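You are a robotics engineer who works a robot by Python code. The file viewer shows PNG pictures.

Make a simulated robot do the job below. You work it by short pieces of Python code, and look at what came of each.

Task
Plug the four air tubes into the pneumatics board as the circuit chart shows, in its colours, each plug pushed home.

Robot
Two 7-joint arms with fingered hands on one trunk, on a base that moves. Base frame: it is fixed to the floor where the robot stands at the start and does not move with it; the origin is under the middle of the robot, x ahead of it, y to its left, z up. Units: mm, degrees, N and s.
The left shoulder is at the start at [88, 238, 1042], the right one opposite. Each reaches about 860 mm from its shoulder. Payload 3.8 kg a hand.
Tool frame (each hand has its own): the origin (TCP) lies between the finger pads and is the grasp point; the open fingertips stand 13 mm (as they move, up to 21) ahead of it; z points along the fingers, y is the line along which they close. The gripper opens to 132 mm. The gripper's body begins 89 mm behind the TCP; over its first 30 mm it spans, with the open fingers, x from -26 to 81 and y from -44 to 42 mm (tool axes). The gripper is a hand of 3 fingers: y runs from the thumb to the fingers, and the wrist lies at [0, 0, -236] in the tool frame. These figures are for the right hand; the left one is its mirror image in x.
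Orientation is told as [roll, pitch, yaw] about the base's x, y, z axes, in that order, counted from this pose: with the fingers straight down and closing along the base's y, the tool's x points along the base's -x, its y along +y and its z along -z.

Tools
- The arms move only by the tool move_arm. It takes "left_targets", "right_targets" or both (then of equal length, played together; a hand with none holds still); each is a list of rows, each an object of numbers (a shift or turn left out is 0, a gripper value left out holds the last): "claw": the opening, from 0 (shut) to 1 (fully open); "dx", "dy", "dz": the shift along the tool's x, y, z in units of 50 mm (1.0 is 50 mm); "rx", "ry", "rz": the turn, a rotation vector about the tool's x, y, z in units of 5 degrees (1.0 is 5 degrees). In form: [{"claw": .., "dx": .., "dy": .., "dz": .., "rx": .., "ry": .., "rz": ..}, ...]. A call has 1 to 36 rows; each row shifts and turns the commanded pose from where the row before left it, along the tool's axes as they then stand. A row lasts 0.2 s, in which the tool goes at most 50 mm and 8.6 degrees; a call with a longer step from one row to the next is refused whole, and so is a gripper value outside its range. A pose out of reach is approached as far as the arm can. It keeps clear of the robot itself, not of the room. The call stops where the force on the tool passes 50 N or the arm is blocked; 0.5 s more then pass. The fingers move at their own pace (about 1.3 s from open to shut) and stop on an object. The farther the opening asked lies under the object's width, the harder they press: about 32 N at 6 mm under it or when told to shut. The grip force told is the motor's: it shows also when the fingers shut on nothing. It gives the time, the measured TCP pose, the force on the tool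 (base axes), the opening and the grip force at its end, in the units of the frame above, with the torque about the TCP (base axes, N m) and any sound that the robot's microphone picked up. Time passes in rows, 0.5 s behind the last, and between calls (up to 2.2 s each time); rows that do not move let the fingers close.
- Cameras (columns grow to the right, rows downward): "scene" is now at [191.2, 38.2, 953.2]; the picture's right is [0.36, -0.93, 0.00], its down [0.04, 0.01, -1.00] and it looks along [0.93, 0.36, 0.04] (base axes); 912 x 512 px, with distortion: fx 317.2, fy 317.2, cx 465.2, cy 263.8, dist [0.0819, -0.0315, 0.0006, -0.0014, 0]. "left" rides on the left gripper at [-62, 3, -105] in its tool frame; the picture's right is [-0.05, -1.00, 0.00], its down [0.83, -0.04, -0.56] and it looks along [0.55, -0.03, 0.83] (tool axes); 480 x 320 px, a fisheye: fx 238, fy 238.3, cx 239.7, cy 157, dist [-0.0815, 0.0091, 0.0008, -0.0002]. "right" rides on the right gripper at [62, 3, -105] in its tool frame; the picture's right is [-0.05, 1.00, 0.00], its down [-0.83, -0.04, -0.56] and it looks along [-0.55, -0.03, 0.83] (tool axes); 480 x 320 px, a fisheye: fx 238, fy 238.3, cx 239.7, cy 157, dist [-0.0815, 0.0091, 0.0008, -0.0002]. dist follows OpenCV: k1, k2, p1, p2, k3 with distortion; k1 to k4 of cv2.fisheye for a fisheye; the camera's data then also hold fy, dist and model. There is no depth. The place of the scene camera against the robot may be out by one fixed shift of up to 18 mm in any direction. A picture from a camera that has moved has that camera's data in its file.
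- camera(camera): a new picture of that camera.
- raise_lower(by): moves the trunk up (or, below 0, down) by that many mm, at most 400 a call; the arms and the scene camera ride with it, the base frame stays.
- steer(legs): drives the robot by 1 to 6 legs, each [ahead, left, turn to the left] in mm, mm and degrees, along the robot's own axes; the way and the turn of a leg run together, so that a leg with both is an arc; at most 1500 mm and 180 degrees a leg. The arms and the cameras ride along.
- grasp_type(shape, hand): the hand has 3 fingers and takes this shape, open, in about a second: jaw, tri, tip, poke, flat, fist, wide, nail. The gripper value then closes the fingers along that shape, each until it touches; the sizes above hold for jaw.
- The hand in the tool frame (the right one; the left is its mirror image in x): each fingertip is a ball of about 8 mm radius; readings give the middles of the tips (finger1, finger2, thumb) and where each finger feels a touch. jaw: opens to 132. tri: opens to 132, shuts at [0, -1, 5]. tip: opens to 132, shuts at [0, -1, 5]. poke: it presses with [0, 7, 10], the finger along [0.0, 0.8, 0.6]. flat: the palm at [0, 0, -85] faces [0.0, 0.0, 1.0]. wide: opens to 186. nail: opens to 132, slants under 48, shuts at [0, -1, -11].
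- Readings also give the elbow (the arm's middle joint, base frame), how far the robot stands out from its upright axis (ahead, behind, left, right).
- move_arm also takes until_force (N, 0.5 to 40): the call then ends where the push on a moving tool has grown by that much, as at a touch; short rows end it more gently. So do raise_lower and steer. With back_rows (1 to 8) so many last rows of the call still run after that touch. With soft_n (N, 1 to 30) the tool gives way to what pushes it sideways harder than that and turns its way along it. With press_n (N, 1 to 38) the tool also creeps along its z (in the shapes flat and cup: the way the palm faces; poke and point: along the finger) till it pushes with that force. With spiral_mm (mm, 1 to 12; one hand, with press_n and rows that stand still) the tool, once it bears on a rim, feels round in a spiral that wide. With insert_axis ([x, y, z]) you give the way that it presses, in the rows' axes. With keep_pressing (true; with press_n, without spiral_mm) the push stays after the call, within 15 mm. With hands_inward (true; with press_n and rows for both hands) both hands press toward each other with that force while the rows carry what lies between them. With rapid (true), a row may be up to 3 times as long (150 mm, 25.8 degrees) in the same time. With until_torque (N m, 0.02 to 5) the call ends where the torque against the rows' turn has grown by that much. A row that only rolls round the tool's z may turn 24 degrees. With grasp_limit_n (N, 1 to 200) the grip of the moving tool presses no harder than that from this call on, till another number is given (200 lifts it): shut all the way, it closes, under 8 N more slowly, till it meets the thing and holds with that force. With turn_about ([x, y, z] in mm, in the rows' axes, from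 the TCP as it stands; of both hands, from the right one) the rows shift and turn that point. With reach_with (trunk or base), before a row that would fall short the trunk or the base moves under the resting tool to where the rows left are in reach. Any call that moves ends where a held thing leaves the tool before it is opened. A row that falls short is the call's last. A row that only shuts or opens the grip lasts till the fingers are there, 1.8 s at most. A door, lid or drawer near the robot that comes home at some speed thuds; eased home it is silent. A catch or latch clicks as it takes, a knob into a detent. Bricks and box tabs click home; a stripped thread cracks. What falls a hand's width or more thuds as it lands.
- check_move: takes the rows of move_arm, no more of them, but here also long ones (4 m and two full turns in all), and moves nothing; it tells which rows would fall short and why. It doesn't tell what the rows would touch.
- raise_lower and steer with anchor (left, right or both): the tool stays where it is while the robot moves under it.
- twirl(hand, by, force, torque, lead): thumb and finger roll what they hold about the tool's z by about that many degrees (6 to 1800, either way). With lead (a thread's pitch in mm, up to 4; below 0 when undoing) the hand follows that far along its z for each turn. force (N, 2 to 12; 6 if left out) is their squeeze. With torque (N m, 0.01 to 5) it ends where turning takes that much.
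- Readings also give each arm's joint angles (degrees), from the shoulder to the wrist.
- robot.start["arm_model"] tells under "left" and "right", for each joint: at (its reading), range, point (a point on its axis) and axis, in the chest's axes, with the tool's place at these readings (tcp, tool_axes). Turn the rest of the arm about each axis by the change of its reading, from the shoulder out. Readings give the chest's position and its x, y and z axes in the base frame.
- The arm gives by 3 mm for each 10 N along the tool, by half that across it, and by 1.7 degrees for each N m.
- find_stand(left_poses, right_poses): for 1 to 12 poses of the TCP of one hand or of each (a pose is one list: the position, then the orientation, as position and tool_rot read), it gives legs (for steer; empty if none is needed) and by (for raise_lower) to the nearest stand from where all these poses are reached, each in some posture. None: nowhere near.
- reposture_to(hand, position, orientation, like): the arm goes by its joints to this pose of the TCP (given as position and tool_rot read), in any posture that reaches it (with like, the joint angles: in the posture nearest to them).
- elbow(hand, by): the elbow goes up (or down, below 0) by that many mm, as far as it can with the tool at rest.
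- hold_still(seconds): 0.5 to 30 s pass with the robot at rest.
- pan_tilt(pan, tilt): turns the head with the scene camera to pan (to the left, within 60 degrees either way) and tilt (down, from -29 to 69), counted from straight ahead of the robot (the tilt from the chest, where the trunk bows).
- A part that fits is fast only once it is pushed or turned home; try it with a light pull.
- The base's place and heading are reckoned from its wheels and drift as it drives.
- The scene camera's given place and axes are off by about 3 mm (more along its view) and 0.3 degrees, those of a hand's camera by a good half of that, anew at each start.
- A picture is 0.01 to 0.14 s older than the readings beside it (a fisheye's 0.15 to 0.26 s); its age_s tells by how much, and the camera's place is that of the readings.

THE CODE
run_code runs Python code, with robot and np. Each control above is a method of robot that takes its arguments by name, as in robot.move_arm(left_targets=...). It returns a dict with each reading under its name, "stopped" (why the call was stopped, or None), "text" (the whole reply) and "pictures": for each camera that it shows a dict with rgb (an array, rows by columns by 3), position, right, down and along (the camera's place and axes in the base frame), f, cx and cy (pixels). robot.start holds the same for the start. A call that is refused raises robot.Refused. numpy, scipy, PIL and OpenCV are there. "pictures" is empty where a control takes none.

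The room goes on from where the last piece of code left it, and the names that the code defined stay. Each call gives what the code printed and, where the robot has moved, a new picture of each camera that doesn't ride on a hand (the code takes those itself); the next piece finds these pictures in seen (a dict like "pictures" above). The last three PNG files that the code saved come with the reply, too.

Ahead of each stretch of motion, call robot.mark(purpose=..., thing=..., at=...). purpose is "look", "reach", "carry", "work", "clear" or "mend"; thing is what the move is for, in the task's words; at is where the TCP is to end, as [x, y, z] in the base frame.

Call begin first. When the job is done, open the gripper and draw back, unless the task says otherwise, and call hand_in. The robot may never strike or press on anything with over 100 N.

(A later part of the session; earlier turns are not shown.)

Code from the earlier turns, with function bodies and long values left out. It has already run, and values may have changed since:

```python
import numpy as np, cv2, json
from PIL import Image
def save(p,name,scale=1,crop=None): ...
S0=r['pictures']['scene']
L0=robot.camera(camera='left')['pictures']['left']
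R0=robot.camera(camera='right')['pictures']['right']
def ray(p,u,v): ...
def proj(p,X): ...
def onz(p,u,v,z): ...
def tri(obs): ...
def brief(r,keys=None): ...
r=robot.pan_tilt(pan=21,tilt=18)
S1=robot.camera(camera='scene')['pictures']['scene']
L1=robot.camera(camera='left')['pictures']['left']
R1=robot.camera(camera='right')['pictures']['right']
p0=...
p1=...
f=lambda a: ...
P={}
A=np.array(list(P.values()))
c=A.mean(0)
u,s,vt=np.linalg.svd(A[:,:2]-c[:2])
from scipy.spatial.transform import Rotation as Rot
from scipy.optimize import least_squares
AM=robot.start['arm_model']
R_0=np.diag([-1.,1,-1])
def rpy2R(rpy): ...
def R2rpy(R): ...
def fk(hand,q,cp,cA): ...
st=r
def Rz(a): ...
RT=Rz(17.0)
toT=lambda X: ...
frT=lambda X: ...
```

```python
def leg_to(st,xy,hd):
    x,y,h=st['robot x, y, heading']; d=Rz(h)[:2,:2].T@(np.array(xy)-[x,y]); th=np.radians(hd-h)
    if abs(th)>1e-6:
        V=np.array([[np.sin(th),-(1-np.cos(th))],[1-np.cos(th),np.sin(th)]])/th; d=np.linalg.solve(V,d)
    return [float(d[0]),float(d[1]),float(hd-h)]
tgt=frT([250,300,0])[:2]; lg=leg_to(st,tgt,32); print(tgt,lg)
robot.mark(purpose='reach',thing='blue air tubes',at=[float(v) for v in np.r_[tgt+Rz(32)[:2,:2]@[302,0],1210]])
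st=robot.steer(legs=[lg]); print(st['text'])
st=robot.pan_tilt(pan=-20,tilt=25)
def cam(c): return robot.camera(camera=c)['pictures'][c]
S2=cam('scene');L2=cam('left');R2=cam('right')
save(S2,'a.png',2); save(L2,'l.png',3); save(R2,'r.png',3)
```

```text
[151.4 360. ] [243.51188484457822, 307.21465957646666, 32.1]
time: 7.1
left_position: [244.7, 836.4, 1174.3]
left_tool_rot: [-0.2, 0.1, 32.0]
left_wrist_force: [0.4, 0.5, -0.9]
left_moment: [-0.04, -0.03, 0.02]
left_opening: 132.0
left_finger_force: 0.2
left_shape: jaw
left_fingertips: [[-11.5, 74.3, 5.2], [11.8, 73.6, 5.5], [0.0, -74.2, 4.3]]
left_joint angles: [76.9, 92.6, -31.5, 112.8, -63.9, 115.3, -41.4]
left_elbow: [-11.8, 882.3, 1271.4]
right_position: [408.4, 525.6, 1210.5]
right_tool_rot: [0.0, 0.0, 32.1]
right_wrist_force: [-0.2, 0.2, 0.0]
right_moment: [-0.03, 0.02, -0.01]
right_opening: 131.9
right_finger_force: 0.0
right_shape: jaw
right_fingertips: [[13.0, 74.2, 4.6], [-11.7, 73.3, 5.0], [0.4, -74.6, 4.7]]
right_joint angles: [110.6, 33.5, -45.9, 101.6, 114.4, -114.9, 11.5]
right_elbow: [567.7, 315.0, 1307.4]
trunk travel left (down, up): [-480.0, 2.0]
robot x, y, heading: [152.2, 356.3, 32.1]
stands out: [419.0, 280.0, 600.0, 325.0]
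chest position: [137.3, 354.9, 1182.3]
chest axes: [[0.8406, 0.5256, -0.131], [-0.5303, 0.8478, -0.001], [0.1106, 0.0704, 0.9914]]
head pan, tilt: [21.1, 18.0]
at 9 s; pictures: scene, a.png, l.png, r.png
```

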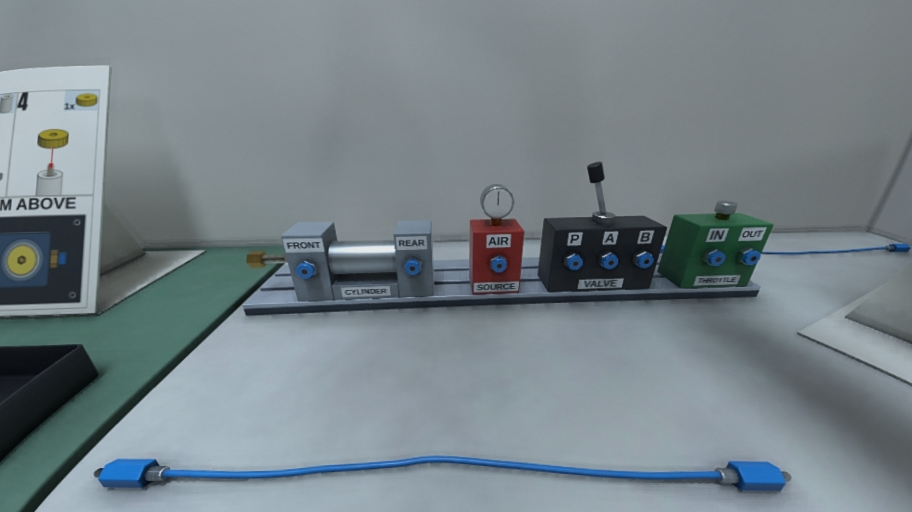

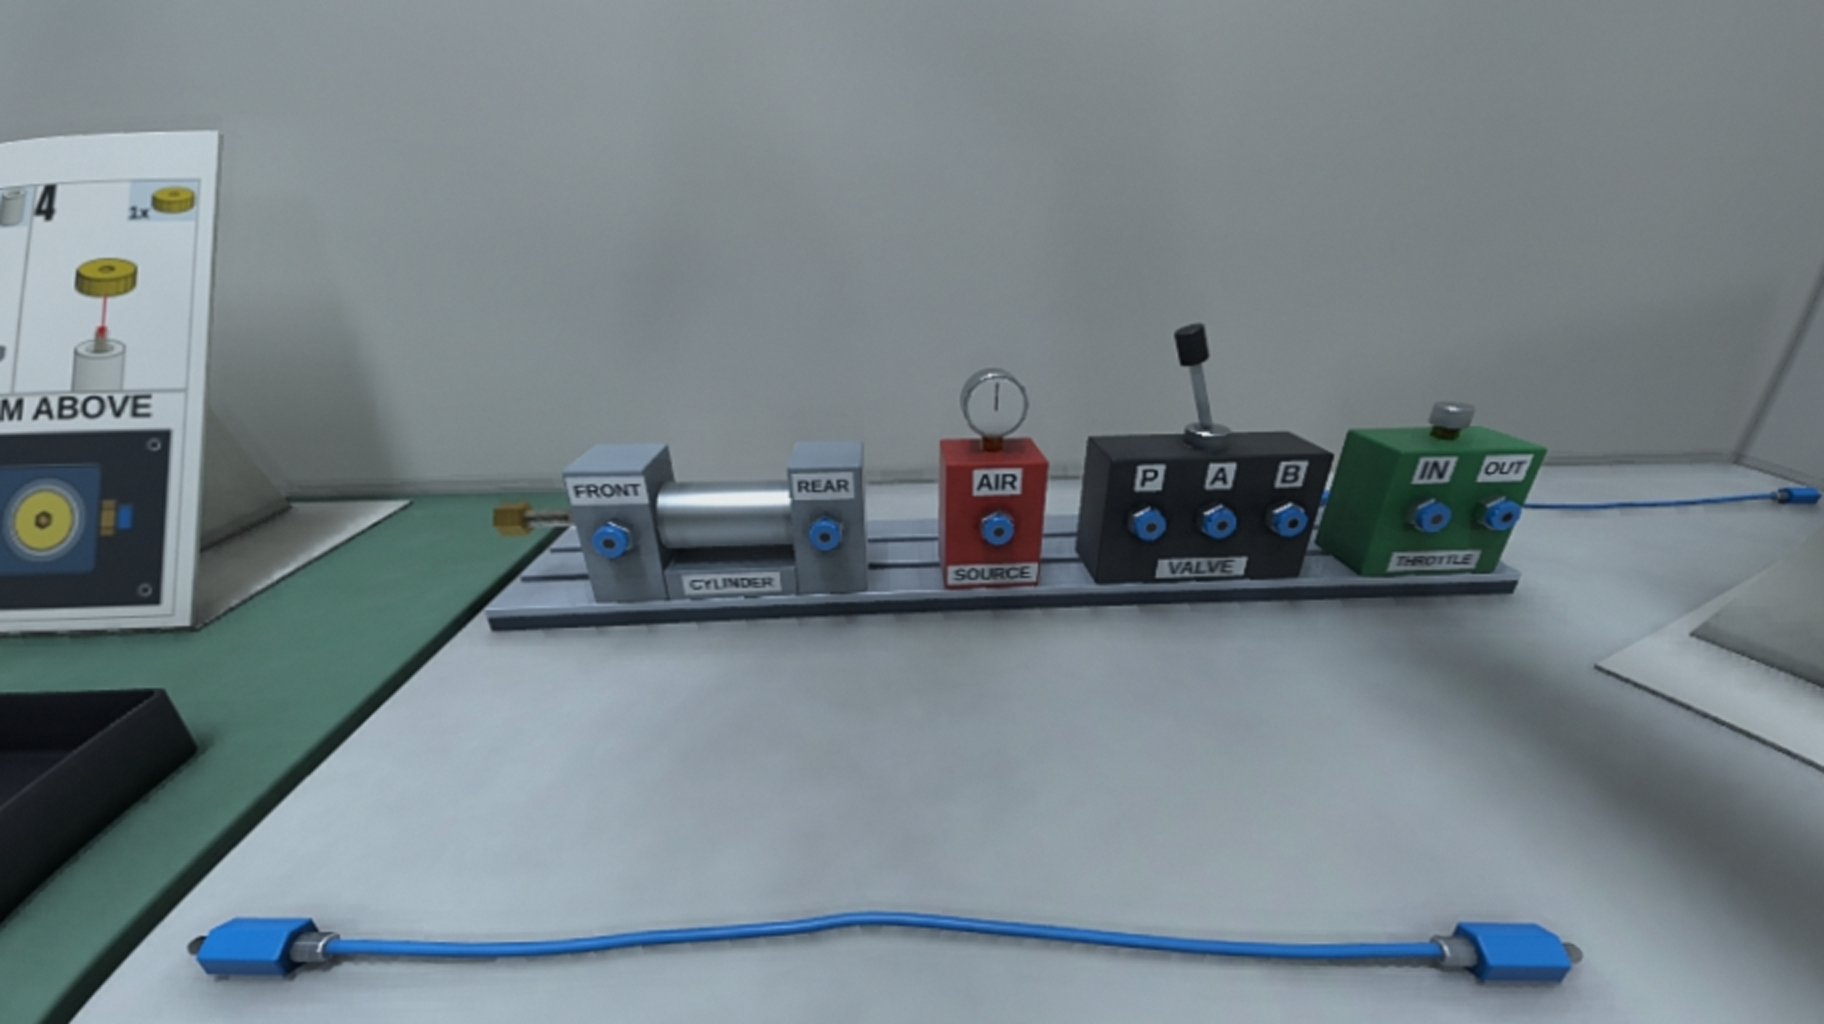

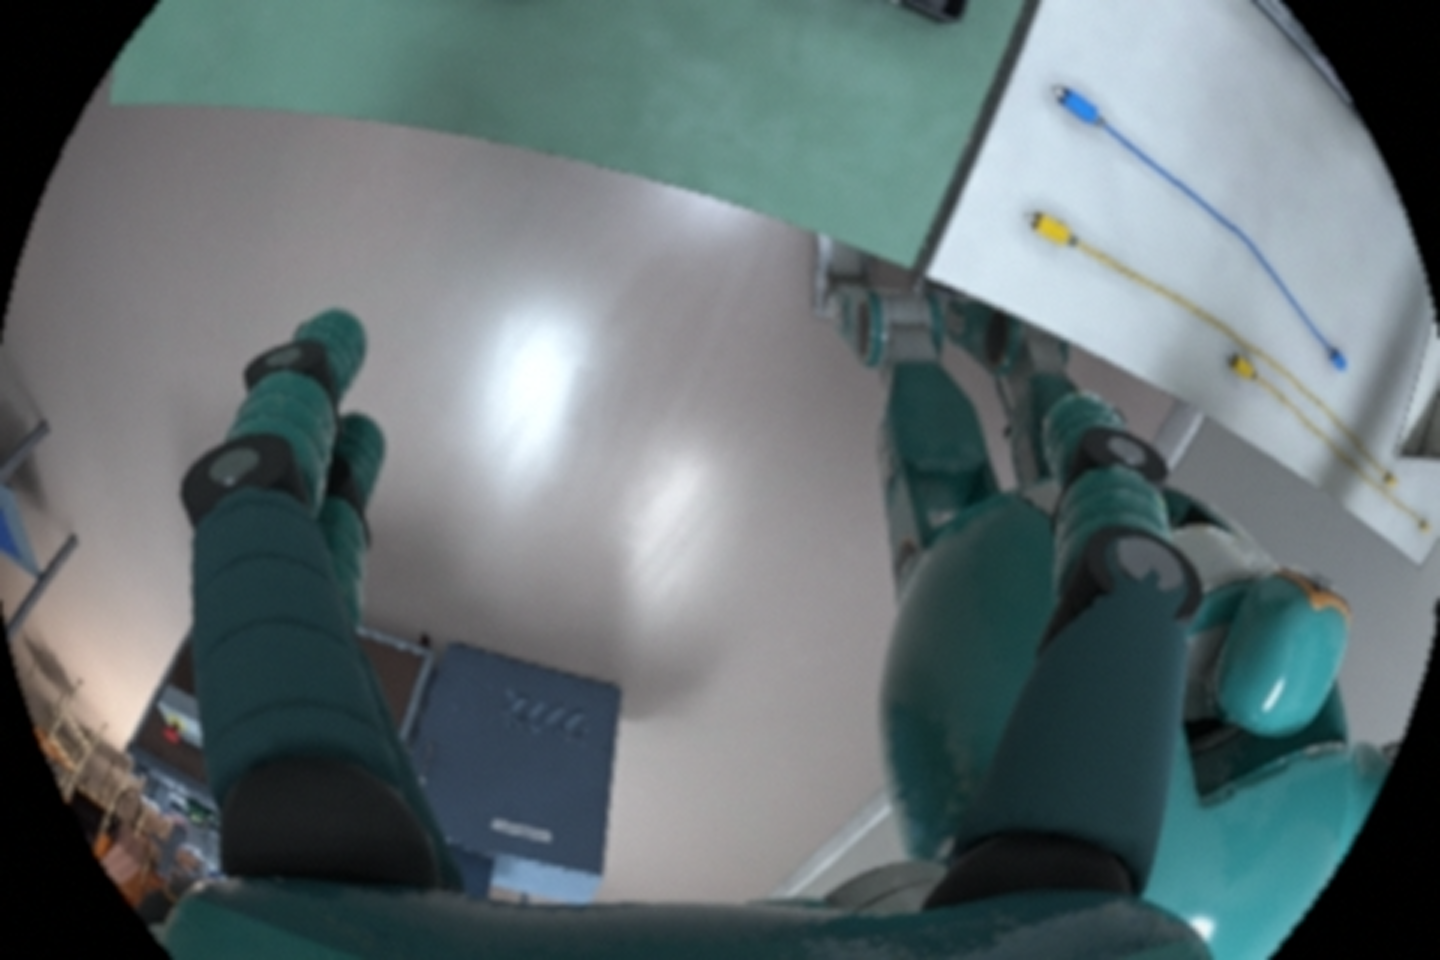

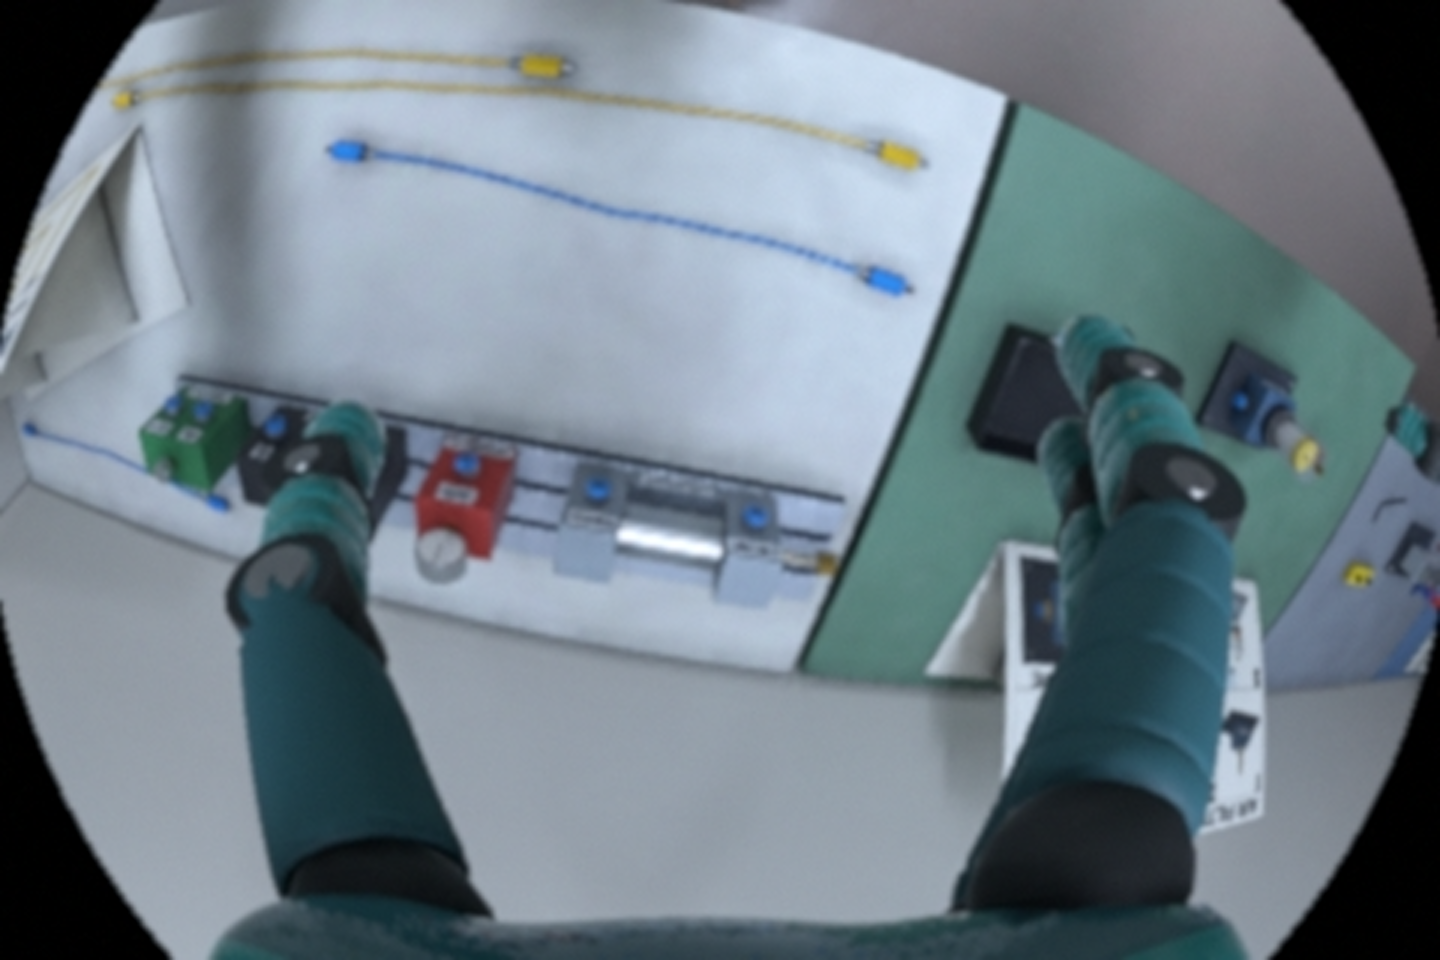

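```python
def tile(items,name,scale=10,half=(22,16),cols=4,marks=None):
    ims=[]
    for it in items:
        p,u,v=it[:3]; u0,v0=int(round(u))-half[0],int(round(v))-half[1]
        pad=cv2.copyMakeBorder(p['rgb'],100,100,100,100,cv2.BORDER_CONSTANT)
        im=cv2.resize(pad[v0+100:v0+100+2*half[1],u0+100:u0+100+2*half[0]],None,fx=scale,fy=scale,interpolation=cv2.INTER_CUBIC).copy()
        for x in range(u0,u0+2*half[0]):
            if x%5==0:
                X=int((x-u0+.5)*scale); cv2.line(im,(X,0),(X,8),(255,0,0),1)
                if x%10==0: cv2.putText(im,str(x),(X-12,20),0,0.4,(255,0,0),1)
        for y in range(v0,v0+2*half[1]):
            if y%5==0:
                Y=int((y-v0+.5)*scale); cv2.line(im,(0,Y),(8,Y),(255,0,0),1)
                if y%10==0: cv2.putText(im,str(y),(10,Y+4),0,0.4,(255,0,0),1)
        if len(it)>3:
            for seg in it[3]:
                q=((np.atleast_2d(seg)-[u0,v0]+.5)*scale).round().astype(int)
                if len(q)==1: cv2.drawMarker(im,tuple(int(t) for t in q[0]),(255,0,255),cv2.MARKER_CROSS,9,1)
                else: cv2.polylines(im,[q.astype(np.int32)],False,(255,0,255),1)
        im[:,-1]=255; im[-1]=255
        ims.append(im)
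    while len(ims)%cols: ims.append(np.zeros_like(ims[0]))
    Image.fromarray(np.vstack([np.hstack(ims[i:i+cols]) for i in range(0,len(ims),cols)])).save(name)
p2={'FRONT':(304,271),'REAR':(412,267.5),'AIR':(498.5,265),'P':(574.5,262.5),'A':(610,261.5),'B':(646,260),'IN':(717.5,258),'OUT':(752,257.5)}
tile([(S2,*v) for v in p2.values()],'a.png',12,(16,16))
tile([(S2,130,472),(S2,755,476)],'b.png',9,(45,28),2)
tile([(R2,116,50),(R2,295,94),(R2,73,167),(R2,62,136),(R2,92,141),(R2,155,155),(R2,199,163),(R2,252,172)],'c.png',10,(18,14))
```

```text
at 9 s; pictures: a.png, b.png, c.png
```

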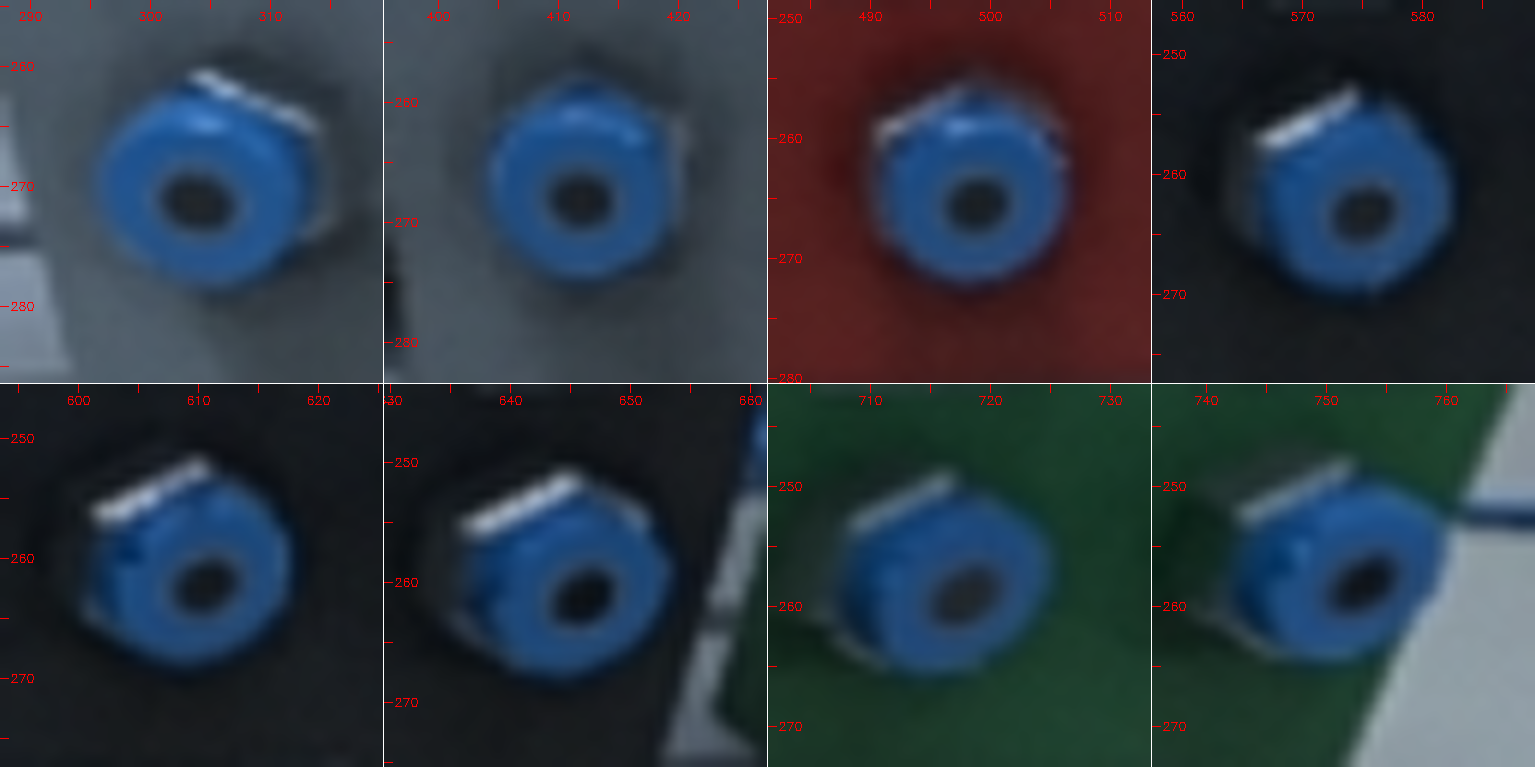

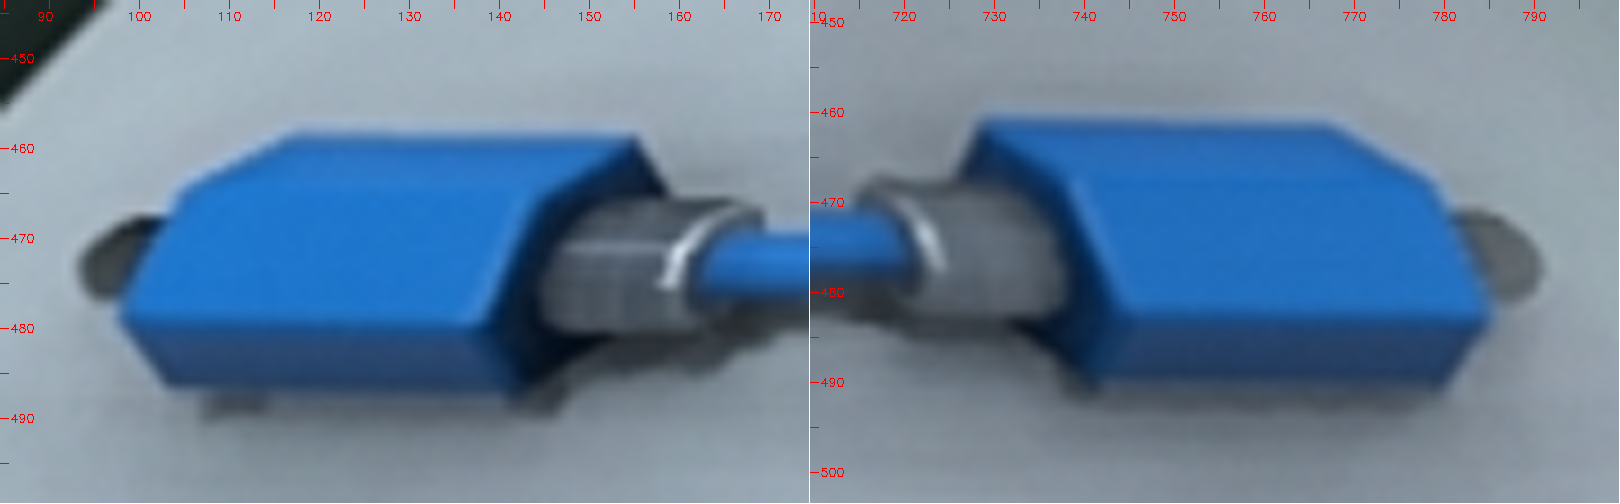

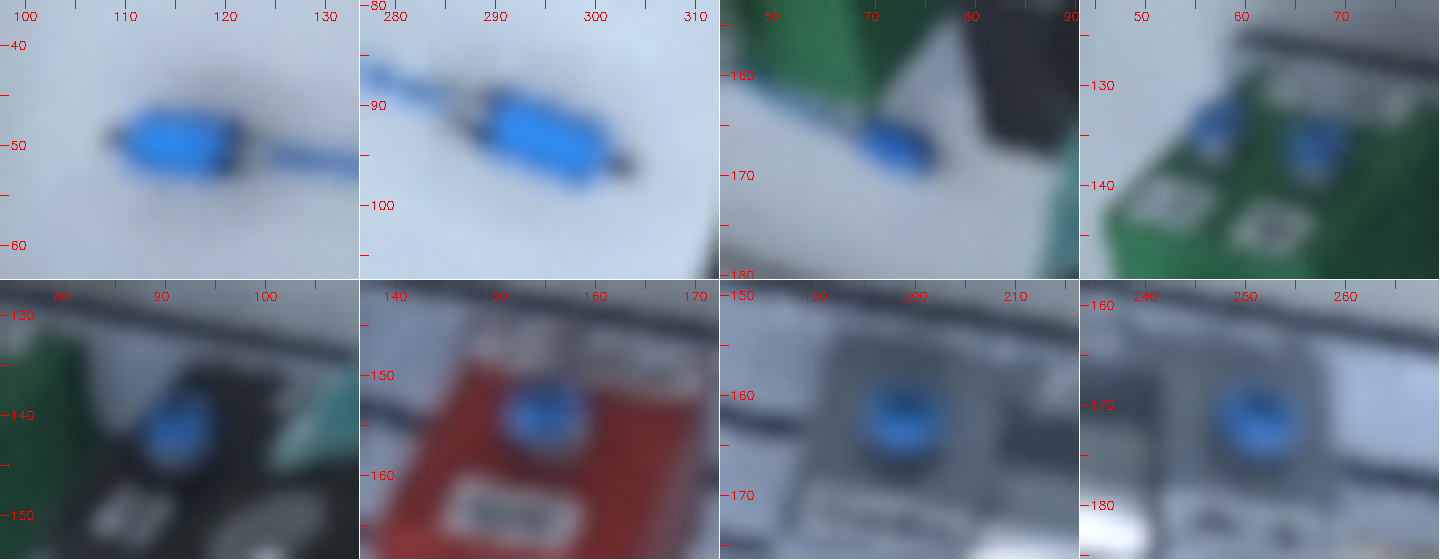

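```python
def hole(p,u,v,r=3.2):
    im=p['rgb'].astype(float)[...,2]
    for _ in range(5):
        ys,xs=np.mgrid[int(v)-8:int(v)+9,int(u)-8:int(u)+9]; d=np.hypot(xs-u,ys-v); m=d<=r
        a=im[ys,xs]; hi=np.percentile(a[(d>r-1)&(d<r+1)],30); w=np.clip(hi-a,0,None)*m
        u,v=(w*xs).sum()/w.sum(),(w*ys).sum()/w.sum()
    return u,v
IM={'S0':(S0,'scene',0),'S1':(S1,'scene',0),'S2':(S2,'scene',1),'L0':(L0,'left',0),'L1':(L1,'left',0),'L2':(L2,'left',1),'R0':(R0,'right',0),'R1':(R1,'right',0),'R2':(R2,'right',1)}
OB=[]
for k in P:
    OB.append(('S0',k,*hole(S0,*f(p0[k]),2.6),0.3)); OB.append(('S1',k,*hole(S1,*f(p1[k]),2.6),0.3)); OB.append(('S2',k,*hole(S2,*p2[k],4.5),0.25))
for k,uv in {'OUT':(57,133.5),'IN':(67,135.5),'B':(91.3,140.8),'AIR':(155,153.3),'REAR':(198.8,162),'FRONT':(251.5,171.3)}.items(): OB.append(('R2',k,*uv,0.6))
def blob(p,u,v,col,r=14):
    im=p['rgb'].astype(float); R_,G_,B_=im[...,0],im[...,1],im[...,2]
    s=(B_-R_) if col=='b' else ((R_+G_)/2-B_)
    ys,xs=np.mgrid[0:im.shape[0],0:im.shape[1]]; m=np.hypot(xs-u,ys-v)<r
    hi=s[m].max(); lo=np.median(s[m]) if r>8 else s[m].min(); lo=min(lo,30); b=((s>(hi+lo)/2*0.9)&m).astype(np.uint8)
    k=max(2,int(r/5)); b=cv2.morphologyEx(cv2.resize(b,None,fx=1,fy=1),cv2.MORPH_OPEN,np.ones((k|1,k|1),np.uint8))
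    n,lab=cv2.connectedComponents(b); best=max(range(1,n),key=lambda i:(lab==i).sum()); mm=lab==best
    return xs[mm].mean(),ys[mm].mean()
PL={'B1L':{'S0':(82,348),'S1':(105,317.5),'L0':(50,32),'L1':(88,22.5),'L2':(359,35),'R1':(450,113),'R2':(295,93.5)},
    'B1R':{'S0':(369,357),'S1':(374.5,337),'L2':(446,119.5),'R2':(115.3,49.7)},
    'Y2L':{'S1':(38,353.5),'L0':(67,71),'L1':(104,54.5),'L2':(350,76),'R1':(449,88),'R2':(299.5,52)},
    'Y1L':{'S0':(200,375),'S1':(225,368),'L0':(206,12),'L1':(216,15),'L2':(414,122),'R0':(427,122),'R1':(397,98),'R2':(180,22)},
    'Y2R':{'S0':(630,380),'S1':(606,378),'R0':(242,187),'R1':(240.5,149.5),'R2':(41,33)},
    'Y1R':{'S1':(868,401),'R0':(137.5,208.5),'R1':(152,173)}}
its=[]
for k,d in PL.items():
    for i,uv in d.items():
        p=IM[i][0]
        try: q=blob(p,*uv,'b' if k[0]=='B' else 'y',26 if i[0]=='S' else 10)
        except Exception as e: q=uv
        OB.append((i,k,*q,0.8)); its.append((p,*q,[np.array(q)]))
tile(its,'a.png',5,(22,14),7)
hexo={'B1L':{(1,120):(117.5,458),(-1,120):(155,458.5),(1,60):(104.5,464.5),(-1,60):(144,465),(1,0):(97.5,479),(-1,0):(138,479.5),(1,-60):(103,486.5),(-1,-60):(143,487.5)},
      'B1R':{(-1,120):(728.5,461),(1,120):(767,461.5),(-1,60):(738,467),(1,60):(778,467.5),(-1,0):(744,482.5),(1,0):(785.3,483),(-1,-60):(740,490.5),(1,-60):(780,490.5)}}
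def adj(p,dc,rc,dp=np.zeros(3),rp=np.zeros(3),base=None,shift=None):
    q=dict(p); M=np.stack([p['right'],p['down'],p['along']],1); U,_,Vt=np.linalg.svd(M); M=U@Vt
    pos=p['position']+M@dc+dp
    if shift is not None: pos=pos+shift
    M=Rot.from_rotvec(np.radians(rp)).as_matrix()@M@Rot.from_rotvec(np.radians(rc)).as_matrix()
    if base is not None:
        B=Rz(base[2]); pos=B@pos+[base[0],base[1],0]; M=B@M
    q['position']=pos; q['right'],q['down'],q['along']=M.T; return q
HD={0:-0.1,1:32.1}
names=list(P)+list(PL)
def unpack(x):
    o={};i=0
    for n,k in [('shift',3),('scene',6),('left',6),('right',6),('base',3),('hex',4)]+[(n,3) for n in names]+[(n,6) for n in IM]:
        o[n]=x[i:i+k]; i+=k
    return o
def cams(o): return {n:adj(p,o[t][:3],o[t][3:],o[n][:3],o[n][3:],o['base'] if s==0 else None,Rz(HD[s])@o['shift'] if t=='scene' else None) for n,(p,t,s) in IM.items()}
def res(x):
    o=unpack(x); C=cams(o); r=[]
    for i,k,u,v,s in OB: r+=list((proj(C[i],o[k])-[u,v])/s)
    Lh,Rh,y1,y2=o['hex']
    for k,yy in(('B1L',y1),('B1R',y2)):
        a=Rz(yy)@[1,0,0]; n=Rz(17)@[-1,0,0]; n=n-a*(n@a); n/=np.linalg.norm(n)
        for (s,an),uv in hexo[k].items():
            X=o[k]+a*s*Lh/2+Rh*(n*np.cos(np.radians(an))+np.array([0,0,1])*np.sin(np.radians(an)))
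            r+=list((proj(C['S2'],X)-uv)/0.6)
    r+=list(o['shift']/8)+list(o['scene'][:3]/2)+list(o['scene'][3:]/0.25)
    for t in('left','right'): r+=list(o[t][:3]/1.3)+list(o[t][3:]/0.15)
    r+=list(o['base']/[8,8,0.8])
    for n in IM: r+=list(o[n][:3]/0.6)+list(o[n][3:]/0.1)
    z=np.array([o[k][2] for k in PL]); r+=list((z-z.mean())/0.3)
    z=np.array([o[k][2] for k in P]); r+=list((z-z.mean())/0.1)
    return np.array(r)
X0={**P,'B1L':[429,674,858],'B1R':[517,287,858],'Y2L':[350,633,858],'Y1L':[407,400,858],'Y2R':[540,4,858],'Y1R':[592,-225,858]}
x0=np.r_[np.zeros(24),[30,10,107,-73],np.concatenate([X0[n] for n in names]),np.zeros(6*len(IM))]
sol=least_squares(res,x0,loss='soft_l1'); o=unpack(sol.x); print(sol.cost,len(sol.fun))
np.set_printoptions(precision=2,suppress=True)
for n in['shift','scene','left','right','base','hex']: print(n,o[n])
for n in names: print(n,o[n],toT(o[n]))
C=cams(o)
print([(i,k,(proj(C[i],o[k])-[u,v]).round(1)) for i,k,u,v,s in OB if np.abs(proj(C[i],o[k])-[u,v]).max()>1.2])
print('B2L',toT(onz(C['R2'],72.7,167,o['B1L'][2])),'B2R',toT(onz(C['S2'],901,247.5,o['B1L'][2])),toT(onz(C['R2'],10,143,o['B1L'][2])))
```

```text
179.47412876729416 250
shift [-5.34 -3.76 -7.38]
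scene [ 4.16  1.88 -2.94 -0.12 -0.15 -0.19]
left [ 0.48 -0.13 -0.42  0.03  0.1  -0.03]
right [ 0.59 -0.28 -0.04  0.02  0.04  0.08]
base [ 1.62 -0.12 -0.58]
hex [ 26.44   7.04 100.72 -76.31]
FRONT [618.66 672.23 899.19] [788.17 461.98 899.19]
REAR [651.47 559.57 899.2 ] [786.6  344.65 899.2 ]
AIR [679.51 462.62 899.2 ] [785.07 243.74 899.2 ]
P [704.88 375.69 899.21] [783.93 153.19 899.21]
A [716.66 335.13 899.21] [783.33 110.96 899.21]
B [728.64 294.65 899.21] [782.95  68.74 899.21]
IN [752.36 212.88 899.21] [781.73 -16.39 899.21]
OUT [764.35 172.38 899.21] [781.35 -58.62 899.21]
B1L [433.33 671.56 847.12] [610.75 515.53 847.12]
B1R [516.49 277.33 847.13] [575.   114.2  847.13]
Y2L [349.36 629.17 847.13] [518.05 499.54 847.13]
Y1L [407.44 392.07 847.16] [504.26 255.82 847.16]
Y2R [536.94 -10.55 847.05] [ 510.39 -167.08  847.05]
Y1R [ 593.57 -247.16  847.11] [ 495.37 -409.9   847.11]
[('S0', 'B1L', array([ 2.9, -0. ])), ('S1', 'B1L', array([ 2.4, -0. ]))]
B2L [934.8  -68.73 847.12] B2R [ 910.19 -468.46  847.12] [ 911.62 -464.71  847.12]
at 9 s; pictures: a.png
```

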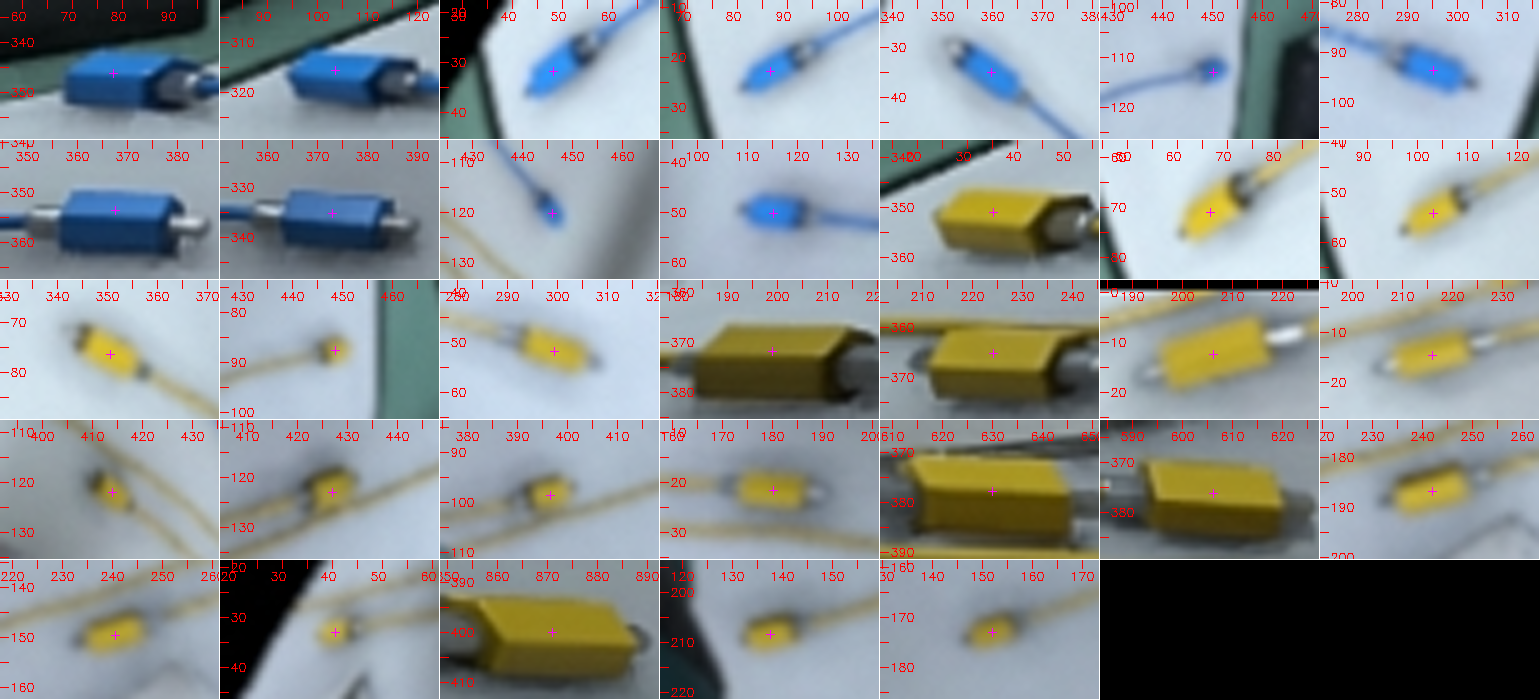

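```python
def unpack(x):
    o={};i=0
    for n,k in [('shift',3),('scene',6),('left',6),('right',6),('base',3),('hex',6)]+[(n,3) for n in names]+[(n,6) for n in IM]:
        o[n]=x[i:i+k]; i+=k
    return o
OB=[ob if not(ob[0][0]=='S' and ob[1] in PL) else (*ob[:4],2.0) for ob in OB]
def res(x):
    o=unpack(x); C=cams(o); r=[]
    for i,k,u,v,s in OB: r+=list((proj(C[i],o[k])-[u,v])/s)
    Lh,Rh,y1,y2,r1,r2=o['hex']
    for k,yy,ro in(('B1L',y1,r1),('B1R',y2,r2)):
        a=Rz(yy)@[1,0,0]; n=Rz(17)@[-1,0,0]; n=n-a*(n@a); n/=np.linalg.norm(n)
        for (s,an),uv in hexo[k].items():
            X=o[k]+a*s*Lh/2+Rh*(n*np.cos(np.radians(an+ro))+np.array([0,0,1])*np.sin(np.radians(an+ro)))
            r+=list((proj(C['S2'],X)-uv)/0.6)
    r+=list(o['shift']/8)+list(o['scene'][:3]/2)+list(o['scene'][3:]/0.25)
    for t in('left','right'): r+=list(o[t][:3]/1.3)+list(o[t][3:]/0.15)
    r+=list(o['base']/[8,8,0.8])
    for n in IM: r+=list(o[n][:3]/0.6)+list(o[n][3:]/0.1)
    z=np.array([o[k][2] for k in PL]); r+=list((z-z.mean())/0.3)
    z=np.array([o[k][2] for k in P]); r+=list((z-z.mean())/0.1)
    return np.array(r)
x0=np.r_[np.zeros(24),[30,10,107,-73,30,30],np.concatenate([X0[n] for n in names]),np.zeros(6*len(IM))]
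sol=least_squares(res,x0,loss='soft_l1'); o=unpack(sol.x); print(sol.cost,len(sol.fun))
cov=np.linalg.inv(sol.jac.T@sol.jac); sd=unpack(np.sqrt(np.diag(cov)))
for n in['shift','scene','left','right','base','hex']: print(n,o[n],sd[n])
for n in names: print(n,o[n],toT(o[n]),sd[n])
C=cams(o)
print([(i,k,(proj(C[i],o[k])-[u,v]).round(1)) for i,k,u,v,s in OB if np.abs(proj(C[i],o[k])-[u,v]).max()>1.2])
print('B2L',toT(onz(C['R2'],72.7,167,o['B1L'][2])),'B2R',toT(onz(C['S2'],901,247.5,o['B1L'][2])),toT(onz(C['R2'],10,143,o['B1L'][2])))
print('table',tri([(C['S1'],508,300),(C['S2'],798,333)]), tri([(C['S1'],518,284),(C['S2'],757,296)]), tri([(C['S1'],202,276),(C['S2'],245,315)]))
for n,ob in [('chart corner',[('S0',525,173),('S1',530,134),('R1',307,273)]),('chart foot',[('S0',594,373),('S1',577,362),('R1',253,156.5)]),('chart tr',[('S0',723,193),('S1',753,136)]),('lever',[('S1',401.5,200),('S2',595.5,172)]),('gauge',[('S1',344,215),('S2',497.5,201.5)]),('knob',[('S1',488.3,223),('S2',726,204)]),('thr top fl',[('S1',465.5,235.5),('S2',701,226)]),('valve top fl',[('S1',377.5,233),('S2',554,227.5)])]:
    X,e=tri([(C[i],u,v) for i,u,v in ob]); print(n,toT(X),e)
```

```text
15.727327956822933 250
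shift [-4.87 -5.56 -5.9 ] [2.39 2.56 2.93]
scene [ 1.35  0.73 -2.74 -0.4  -0.07 -0.18] [2.07 1.93 2.25 0.28 0.14 0.09]
left [ 0.53 -0.21 -0.27  0.03  0.08 -0.01] [1.34 1.19 1.19 0.14 0.14 0.13]
right [ 0.68 -0.21 -0.16 -0.    0.03  0.04] [1.42 1.17 1.18 0.13 0.12 0.12]
base [ 1.26 -0.5  -0.58] [2.18 3.12 0.17]
hex [ 25.2    7.84 101.99 -77.88  29.13  30.84] [0.33 0.11 0.59 0.59 1.39 1.36]
FRONT [618.86 672.54 899.21] [788.45 462.21 899.21] [2.61 2.08 2.79]
REAR [651.69 560.11 899.22] [786.97 345.1  899.22] [2.68 1.88 2.79]
AIR [679.84 463.24 899.22] [785.57 244.23 899.22] [2.8  2.03 2.79]
P [705.33 376.29 899.22] [784.53 153.63 899.22] [2.95 2.32 2.79]
A [717.15 335.67 899.22] [783.95 111.33 899.22] [3.02 2.49 2.79]
B [729.16 295.12 899.22] [783.58  69.04 899.22] [3.1  2.67 2.79]
IN [752.94 213.16 899.22] [782.36 -16.29 899.22] [3.29 3.06 2.79]
OUT [764.95 172.55 899.22] [781.98 -58.64 899.22] [3.4  3.28 2.79]
B1L [432.91 670.62 846.97] [610.07 514.74 846.97] [1.72 1.86 2.67]
B1R [515.18 278.51 846.98] [574.1  115.72 846.98] [2.12 2.75 2.68]
Y2L [349.45 628.83 846.99] [518.03 499.18 846.99] [1.75 1.85 2.67]
Y1L [407.17 391.73 847.05] [503.91 255.57 847.05] [1.82 2.32 2.67]
Y2R [537.62 -10.68 846.99] [ 511.01 -167.4   846.99] [2.9  4.1  2.67]
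Y1R [ 594.21 -248.74  847.  ] [ 495.53 -411.6   847.  ] [4.01 5.6  2.68]
[('S0', 'B1L', array([3.3, 0.8])), ('S1', 'B1L', array([3.1, 0.8])), ('S0', 'B1R', array([-1.1,  1.5])), ('S1', 'Y2L', array([1.9, 1.2])), ('S0', 'Y1L', array([0.8, 1.3])), ('S1', 'Y1L', array([1.6, 1.3]))]
B2L [935.61 -68.79 846.97] B2R [ 908.99 -467.64  846.97] [ 912.77 -465.31  846.97]
table (array([709.92, 138.04, 837.7 ]), [0.1, 0.1]) (array([788.76, 136.63, 838.29]), [0.3, 0.3]) (array([612.77, 761.23, 834.06]), [0.3, 0.3])
chart corner [ 680.27  -90.01 1103.16] [0.8, 0.7, 0.9]
chart foot [ 545.04 -146.66  839.89] [0.9, 0.5, 0.9]
chart tr [ 842.24 -485.39 1104.31] [0.0, 0.0]
lever [822.55 130.28 996.48] [0.4, 0.4]
gauge [816.79 243.76 966.41] [0.7, 0.7]
knob [821.59 -38.73 954.43] [0.3, 0.3]
thr top fl [797.92   4.29 934.98] [1.0, 1.0]
valve top fl [805.41 176.81 935.53] [1.7, 1.7]
at 9 s; pictures: none, as the robot has not moved
```

```python
from scipy.spatial.transform import Slerp
from scipy.interpolate import PchipInterpolator, CubicSpline
BY=16.3; RT=Rz(BY)
toT=lambda X: np.array(X,float)@RT
frT=lambda X: np.array(X,float)@RT.T
CAL={t:(o[t][:3].copy(),o[t][3:].copy()) for t in('scene','left','right')}; SHIFT=o['shift'].copy()
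PT={k:o[k].copy() for k in names}
def cal(p,t):
    return adj(p,*CAL[t],shift=Rz(st['robot x, y, heading'][2])@SHIFT if t=='scene' else None)
def ccam(t): return cal(cam(t),t)
def pose(h,s=None):
    s=s or st; return np.array(s[h+'_position'],float),rpy2R(s[h+'_tool_rot'])
def Ryaw(y): return rpy2R([0,0,y])
def path(p0,R0,wps,n=None,vmax=40,wmax=7.5,ease=True):
    """wps: list of (pos,R or None,claw or None); smooth curve through them. returns list of (p,R,u)"""
    Ps=np.array([p0]+[w[0] for w in wps],float); Rs=[R0]+[w[1] for w in wps]
    L=np.linalg.norm(np.diff(Ps,axis=0),axis=1)+1e-3; s=np.r_[0,np.cumsum(L)]
    kn=[i for i,R in enumerate(Rs) if R is not None]; sl=Slerp(s[kn],Rot.from_matrix([Rs[i] for i in kn]))
    cs=PchipInterpolator(s,Ps) if len(Ps)>2 else (lambda t: Ps[0]+np.outer(t/s[-1],Ps[1]-Ps[0]))
    t=np.linspace(0,s[-1],1500); Q=cs(t); RR=sl(np.clip(t,s[kn[0]],s[kn[-1]]))
    c=np.maximum(np.linalg.norm(np.diff(Q,axis=0),axis=1)/vmax,np.degrees((RR[:-1].inv()*RR[1:]).magnitude())/wmax); c=np.r_[0,np.cumsum(c+1e-9)]
    need=int(np.ceil(c[-1]-1e-6))+(2 if ease and c[-1]>1.5 else 0); n=max(n or 0,need,1)
    w=np.ones(n)
    if ease and n>3: w[0]=w[-1]=0.35; w[1]=w[-2]=0.75
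    u=np.cumsum(w)/w.sum(); tt=np.interp(u*c[-1],c,t); tt[-1]=s[-1]
    Q=cs(tt); RR=sl(np.clip(tt,s[kn[0]],s[kn[-1]])).as_matrix()
    return [(Q[i],RR[i]) for i in range(n)]
def rows(p,R,ps,claw=None,c0=None):
    out=[]
    for i,(q,Q) in enumerate(ps):
        d=R.T@(q-p)/50; r=np.degrees(Rot.from_matrix(R.T@Q).as_rotvec())/5
        row=dict(dx=float(d[0]),dy=float(d[1]),dz=float(d[2]),rx=float(r[0]),ry=float(r[1]),rz=float(r[2]))
        if claw is not None: row['claw']=float(claw)
        out.append(row); p,R=q,Q
    return out
def plan(h,wps,claw=None,**k):
    p,R=pose(h); return rows(p,R,path(p,R,wps,**k),claw)
def show(s,h=('right',)):
    if isinstance(h,str): h=(h,)
    print('t',s['time'],'stopped',s['stopped'],'| base',s['robot x, y, heading'],'chest',s['chest position'])
    for a in h:
        print(a,'T',toT(s[a+'_position']).round(1),'rpy',s[a+'_tool_rot'],'F(T)',toT(s[a+'_wrist_force']).round(1),'open',s[a+'_opening'],'grip',s[a+'_finger_force'],'\n   tips',s[a+'_fingertips'],'q',s[a+'_joint angles'],'elbowT',toT(s[a+'_elbow']).round(0))
    known=('position','tool_rot','wrist_force','moment','opening','finger_force','shape','fingertips','joint angles','elbow')
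    for ln in s['text'].split('\n'):
        k=ln.split(':')[0]
        if k in('time','trunk travel left (down, up)','robot x, y, heading','stands out','chest position','chest axes','head pan, tilt') or any(k==a+'_'+b for a in('left','right') for b in known): continue
        print('  >',ln)
def mv(**k):
    global st
    st=robot.move_arm(**k); show(st,[h for h in('left','right') if h+'_targets' in k]); return st
def mark(pu,th,at): robot.mark(purpose=pu,thing=th,at=[float(v) for v in at])
for k in PT: print(k,toT(PT[k]))
ax=Rz(102)@[1,0,0]; g=PT['B1L']-3*ax
rw=plan('right',[(g+[0,0,70],Ryaw(102))],claw=0.22); print(len(rw))
print(robot.check_move(right_targets=rw)['text'])
```

```text
FRONT [782.74 471.81 899.21]
REAR [782.7  354.69 899.22]
AIR [782.53 253.81 899.22]
P [782.59 163.2  899.22]
A [782.53 120.9  899.22]
B [782.68  78.6  899.22]
IN [782.5   -6.73 899.22]
OUT [782.63 -49.08 899.22]
B1L [603.73 522.16 846.97]
B1R [572.64 122.73 846.98]
Y2L [511.89 505.47 846.99]
Y1L [500.75 261.71 847.05]
Y2R [ 513.02 -161.14  846.99]
Y1R [ 500.52 -405.51  847.  ]
12
every row is in reach
right fingertips at the last pose, as now bent (base frame): [[362.0, 640.0, 912.0], [357.0, 664.0, 912.0], [505.0, 683.0, 913.0]]
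at 9 s; pictures: scene
```

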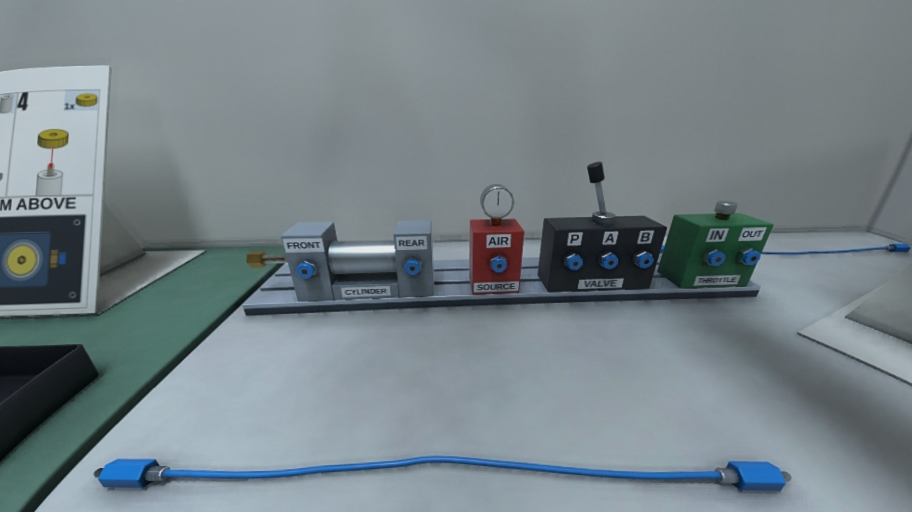

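```python
mark('reach','blue air tube (AIR–P), left plug',g+[0,0,5])
st=robot.grasp_type(shape='tri',hand='right'); show(st)
mv(right_targets=plan('right',[(frT([592,490,1100]),None),(g+[0,0,55],Ryaw(102))],claw=0.22))
Ra=ccam('right'); Sa=ccam('scene'); save(Ra,'r.png',3); save(Sa,'a.png',2)
```

```text
t 9.5 stopped None | base [152.2, 355.8, 32.1] chest [136.4, 352.3, 1182.3]
right T [ 539.3  388.4 1209.4] rpy [0.1, -0.2, 32.0] F(T) [-0.1  0.1 -0.7] open 131.9 grip 0.0 
   tips [[13.0, 74.2, 4.6], [-11.7, 73.3, 5.0], [0.4, -74.6, 4.7]] q [110.6, 33.5, -45.9, 101.7, 114.4, -114.9, 11.5] elbowT [ 637.  141. 1311.]
t 12.3 stopped None | base [152.2, 355.8, 32.1] chest [136.1, 352.2, 1182.6]
right T [601.2 520.  900.5] rpy [0.1, 0.2, 102.0] F(T) [0.1 0.6 0.2] open 28.9 grip 0.0 
   tips [[12.1, 22.4, 4.8], [-11.6, 21.9, 4.8], [0.5, -23.7, 3.2]] q [93.5, 13.3, -77.5, 79.3, 85.8, -85.0, -75.5] elbowT [ 623.  224. 1165.]
  > right joints allow a turn about the tool's z of: [250.0, -90.0]
at 12 s; pictures: scene, r.png, a.png
```

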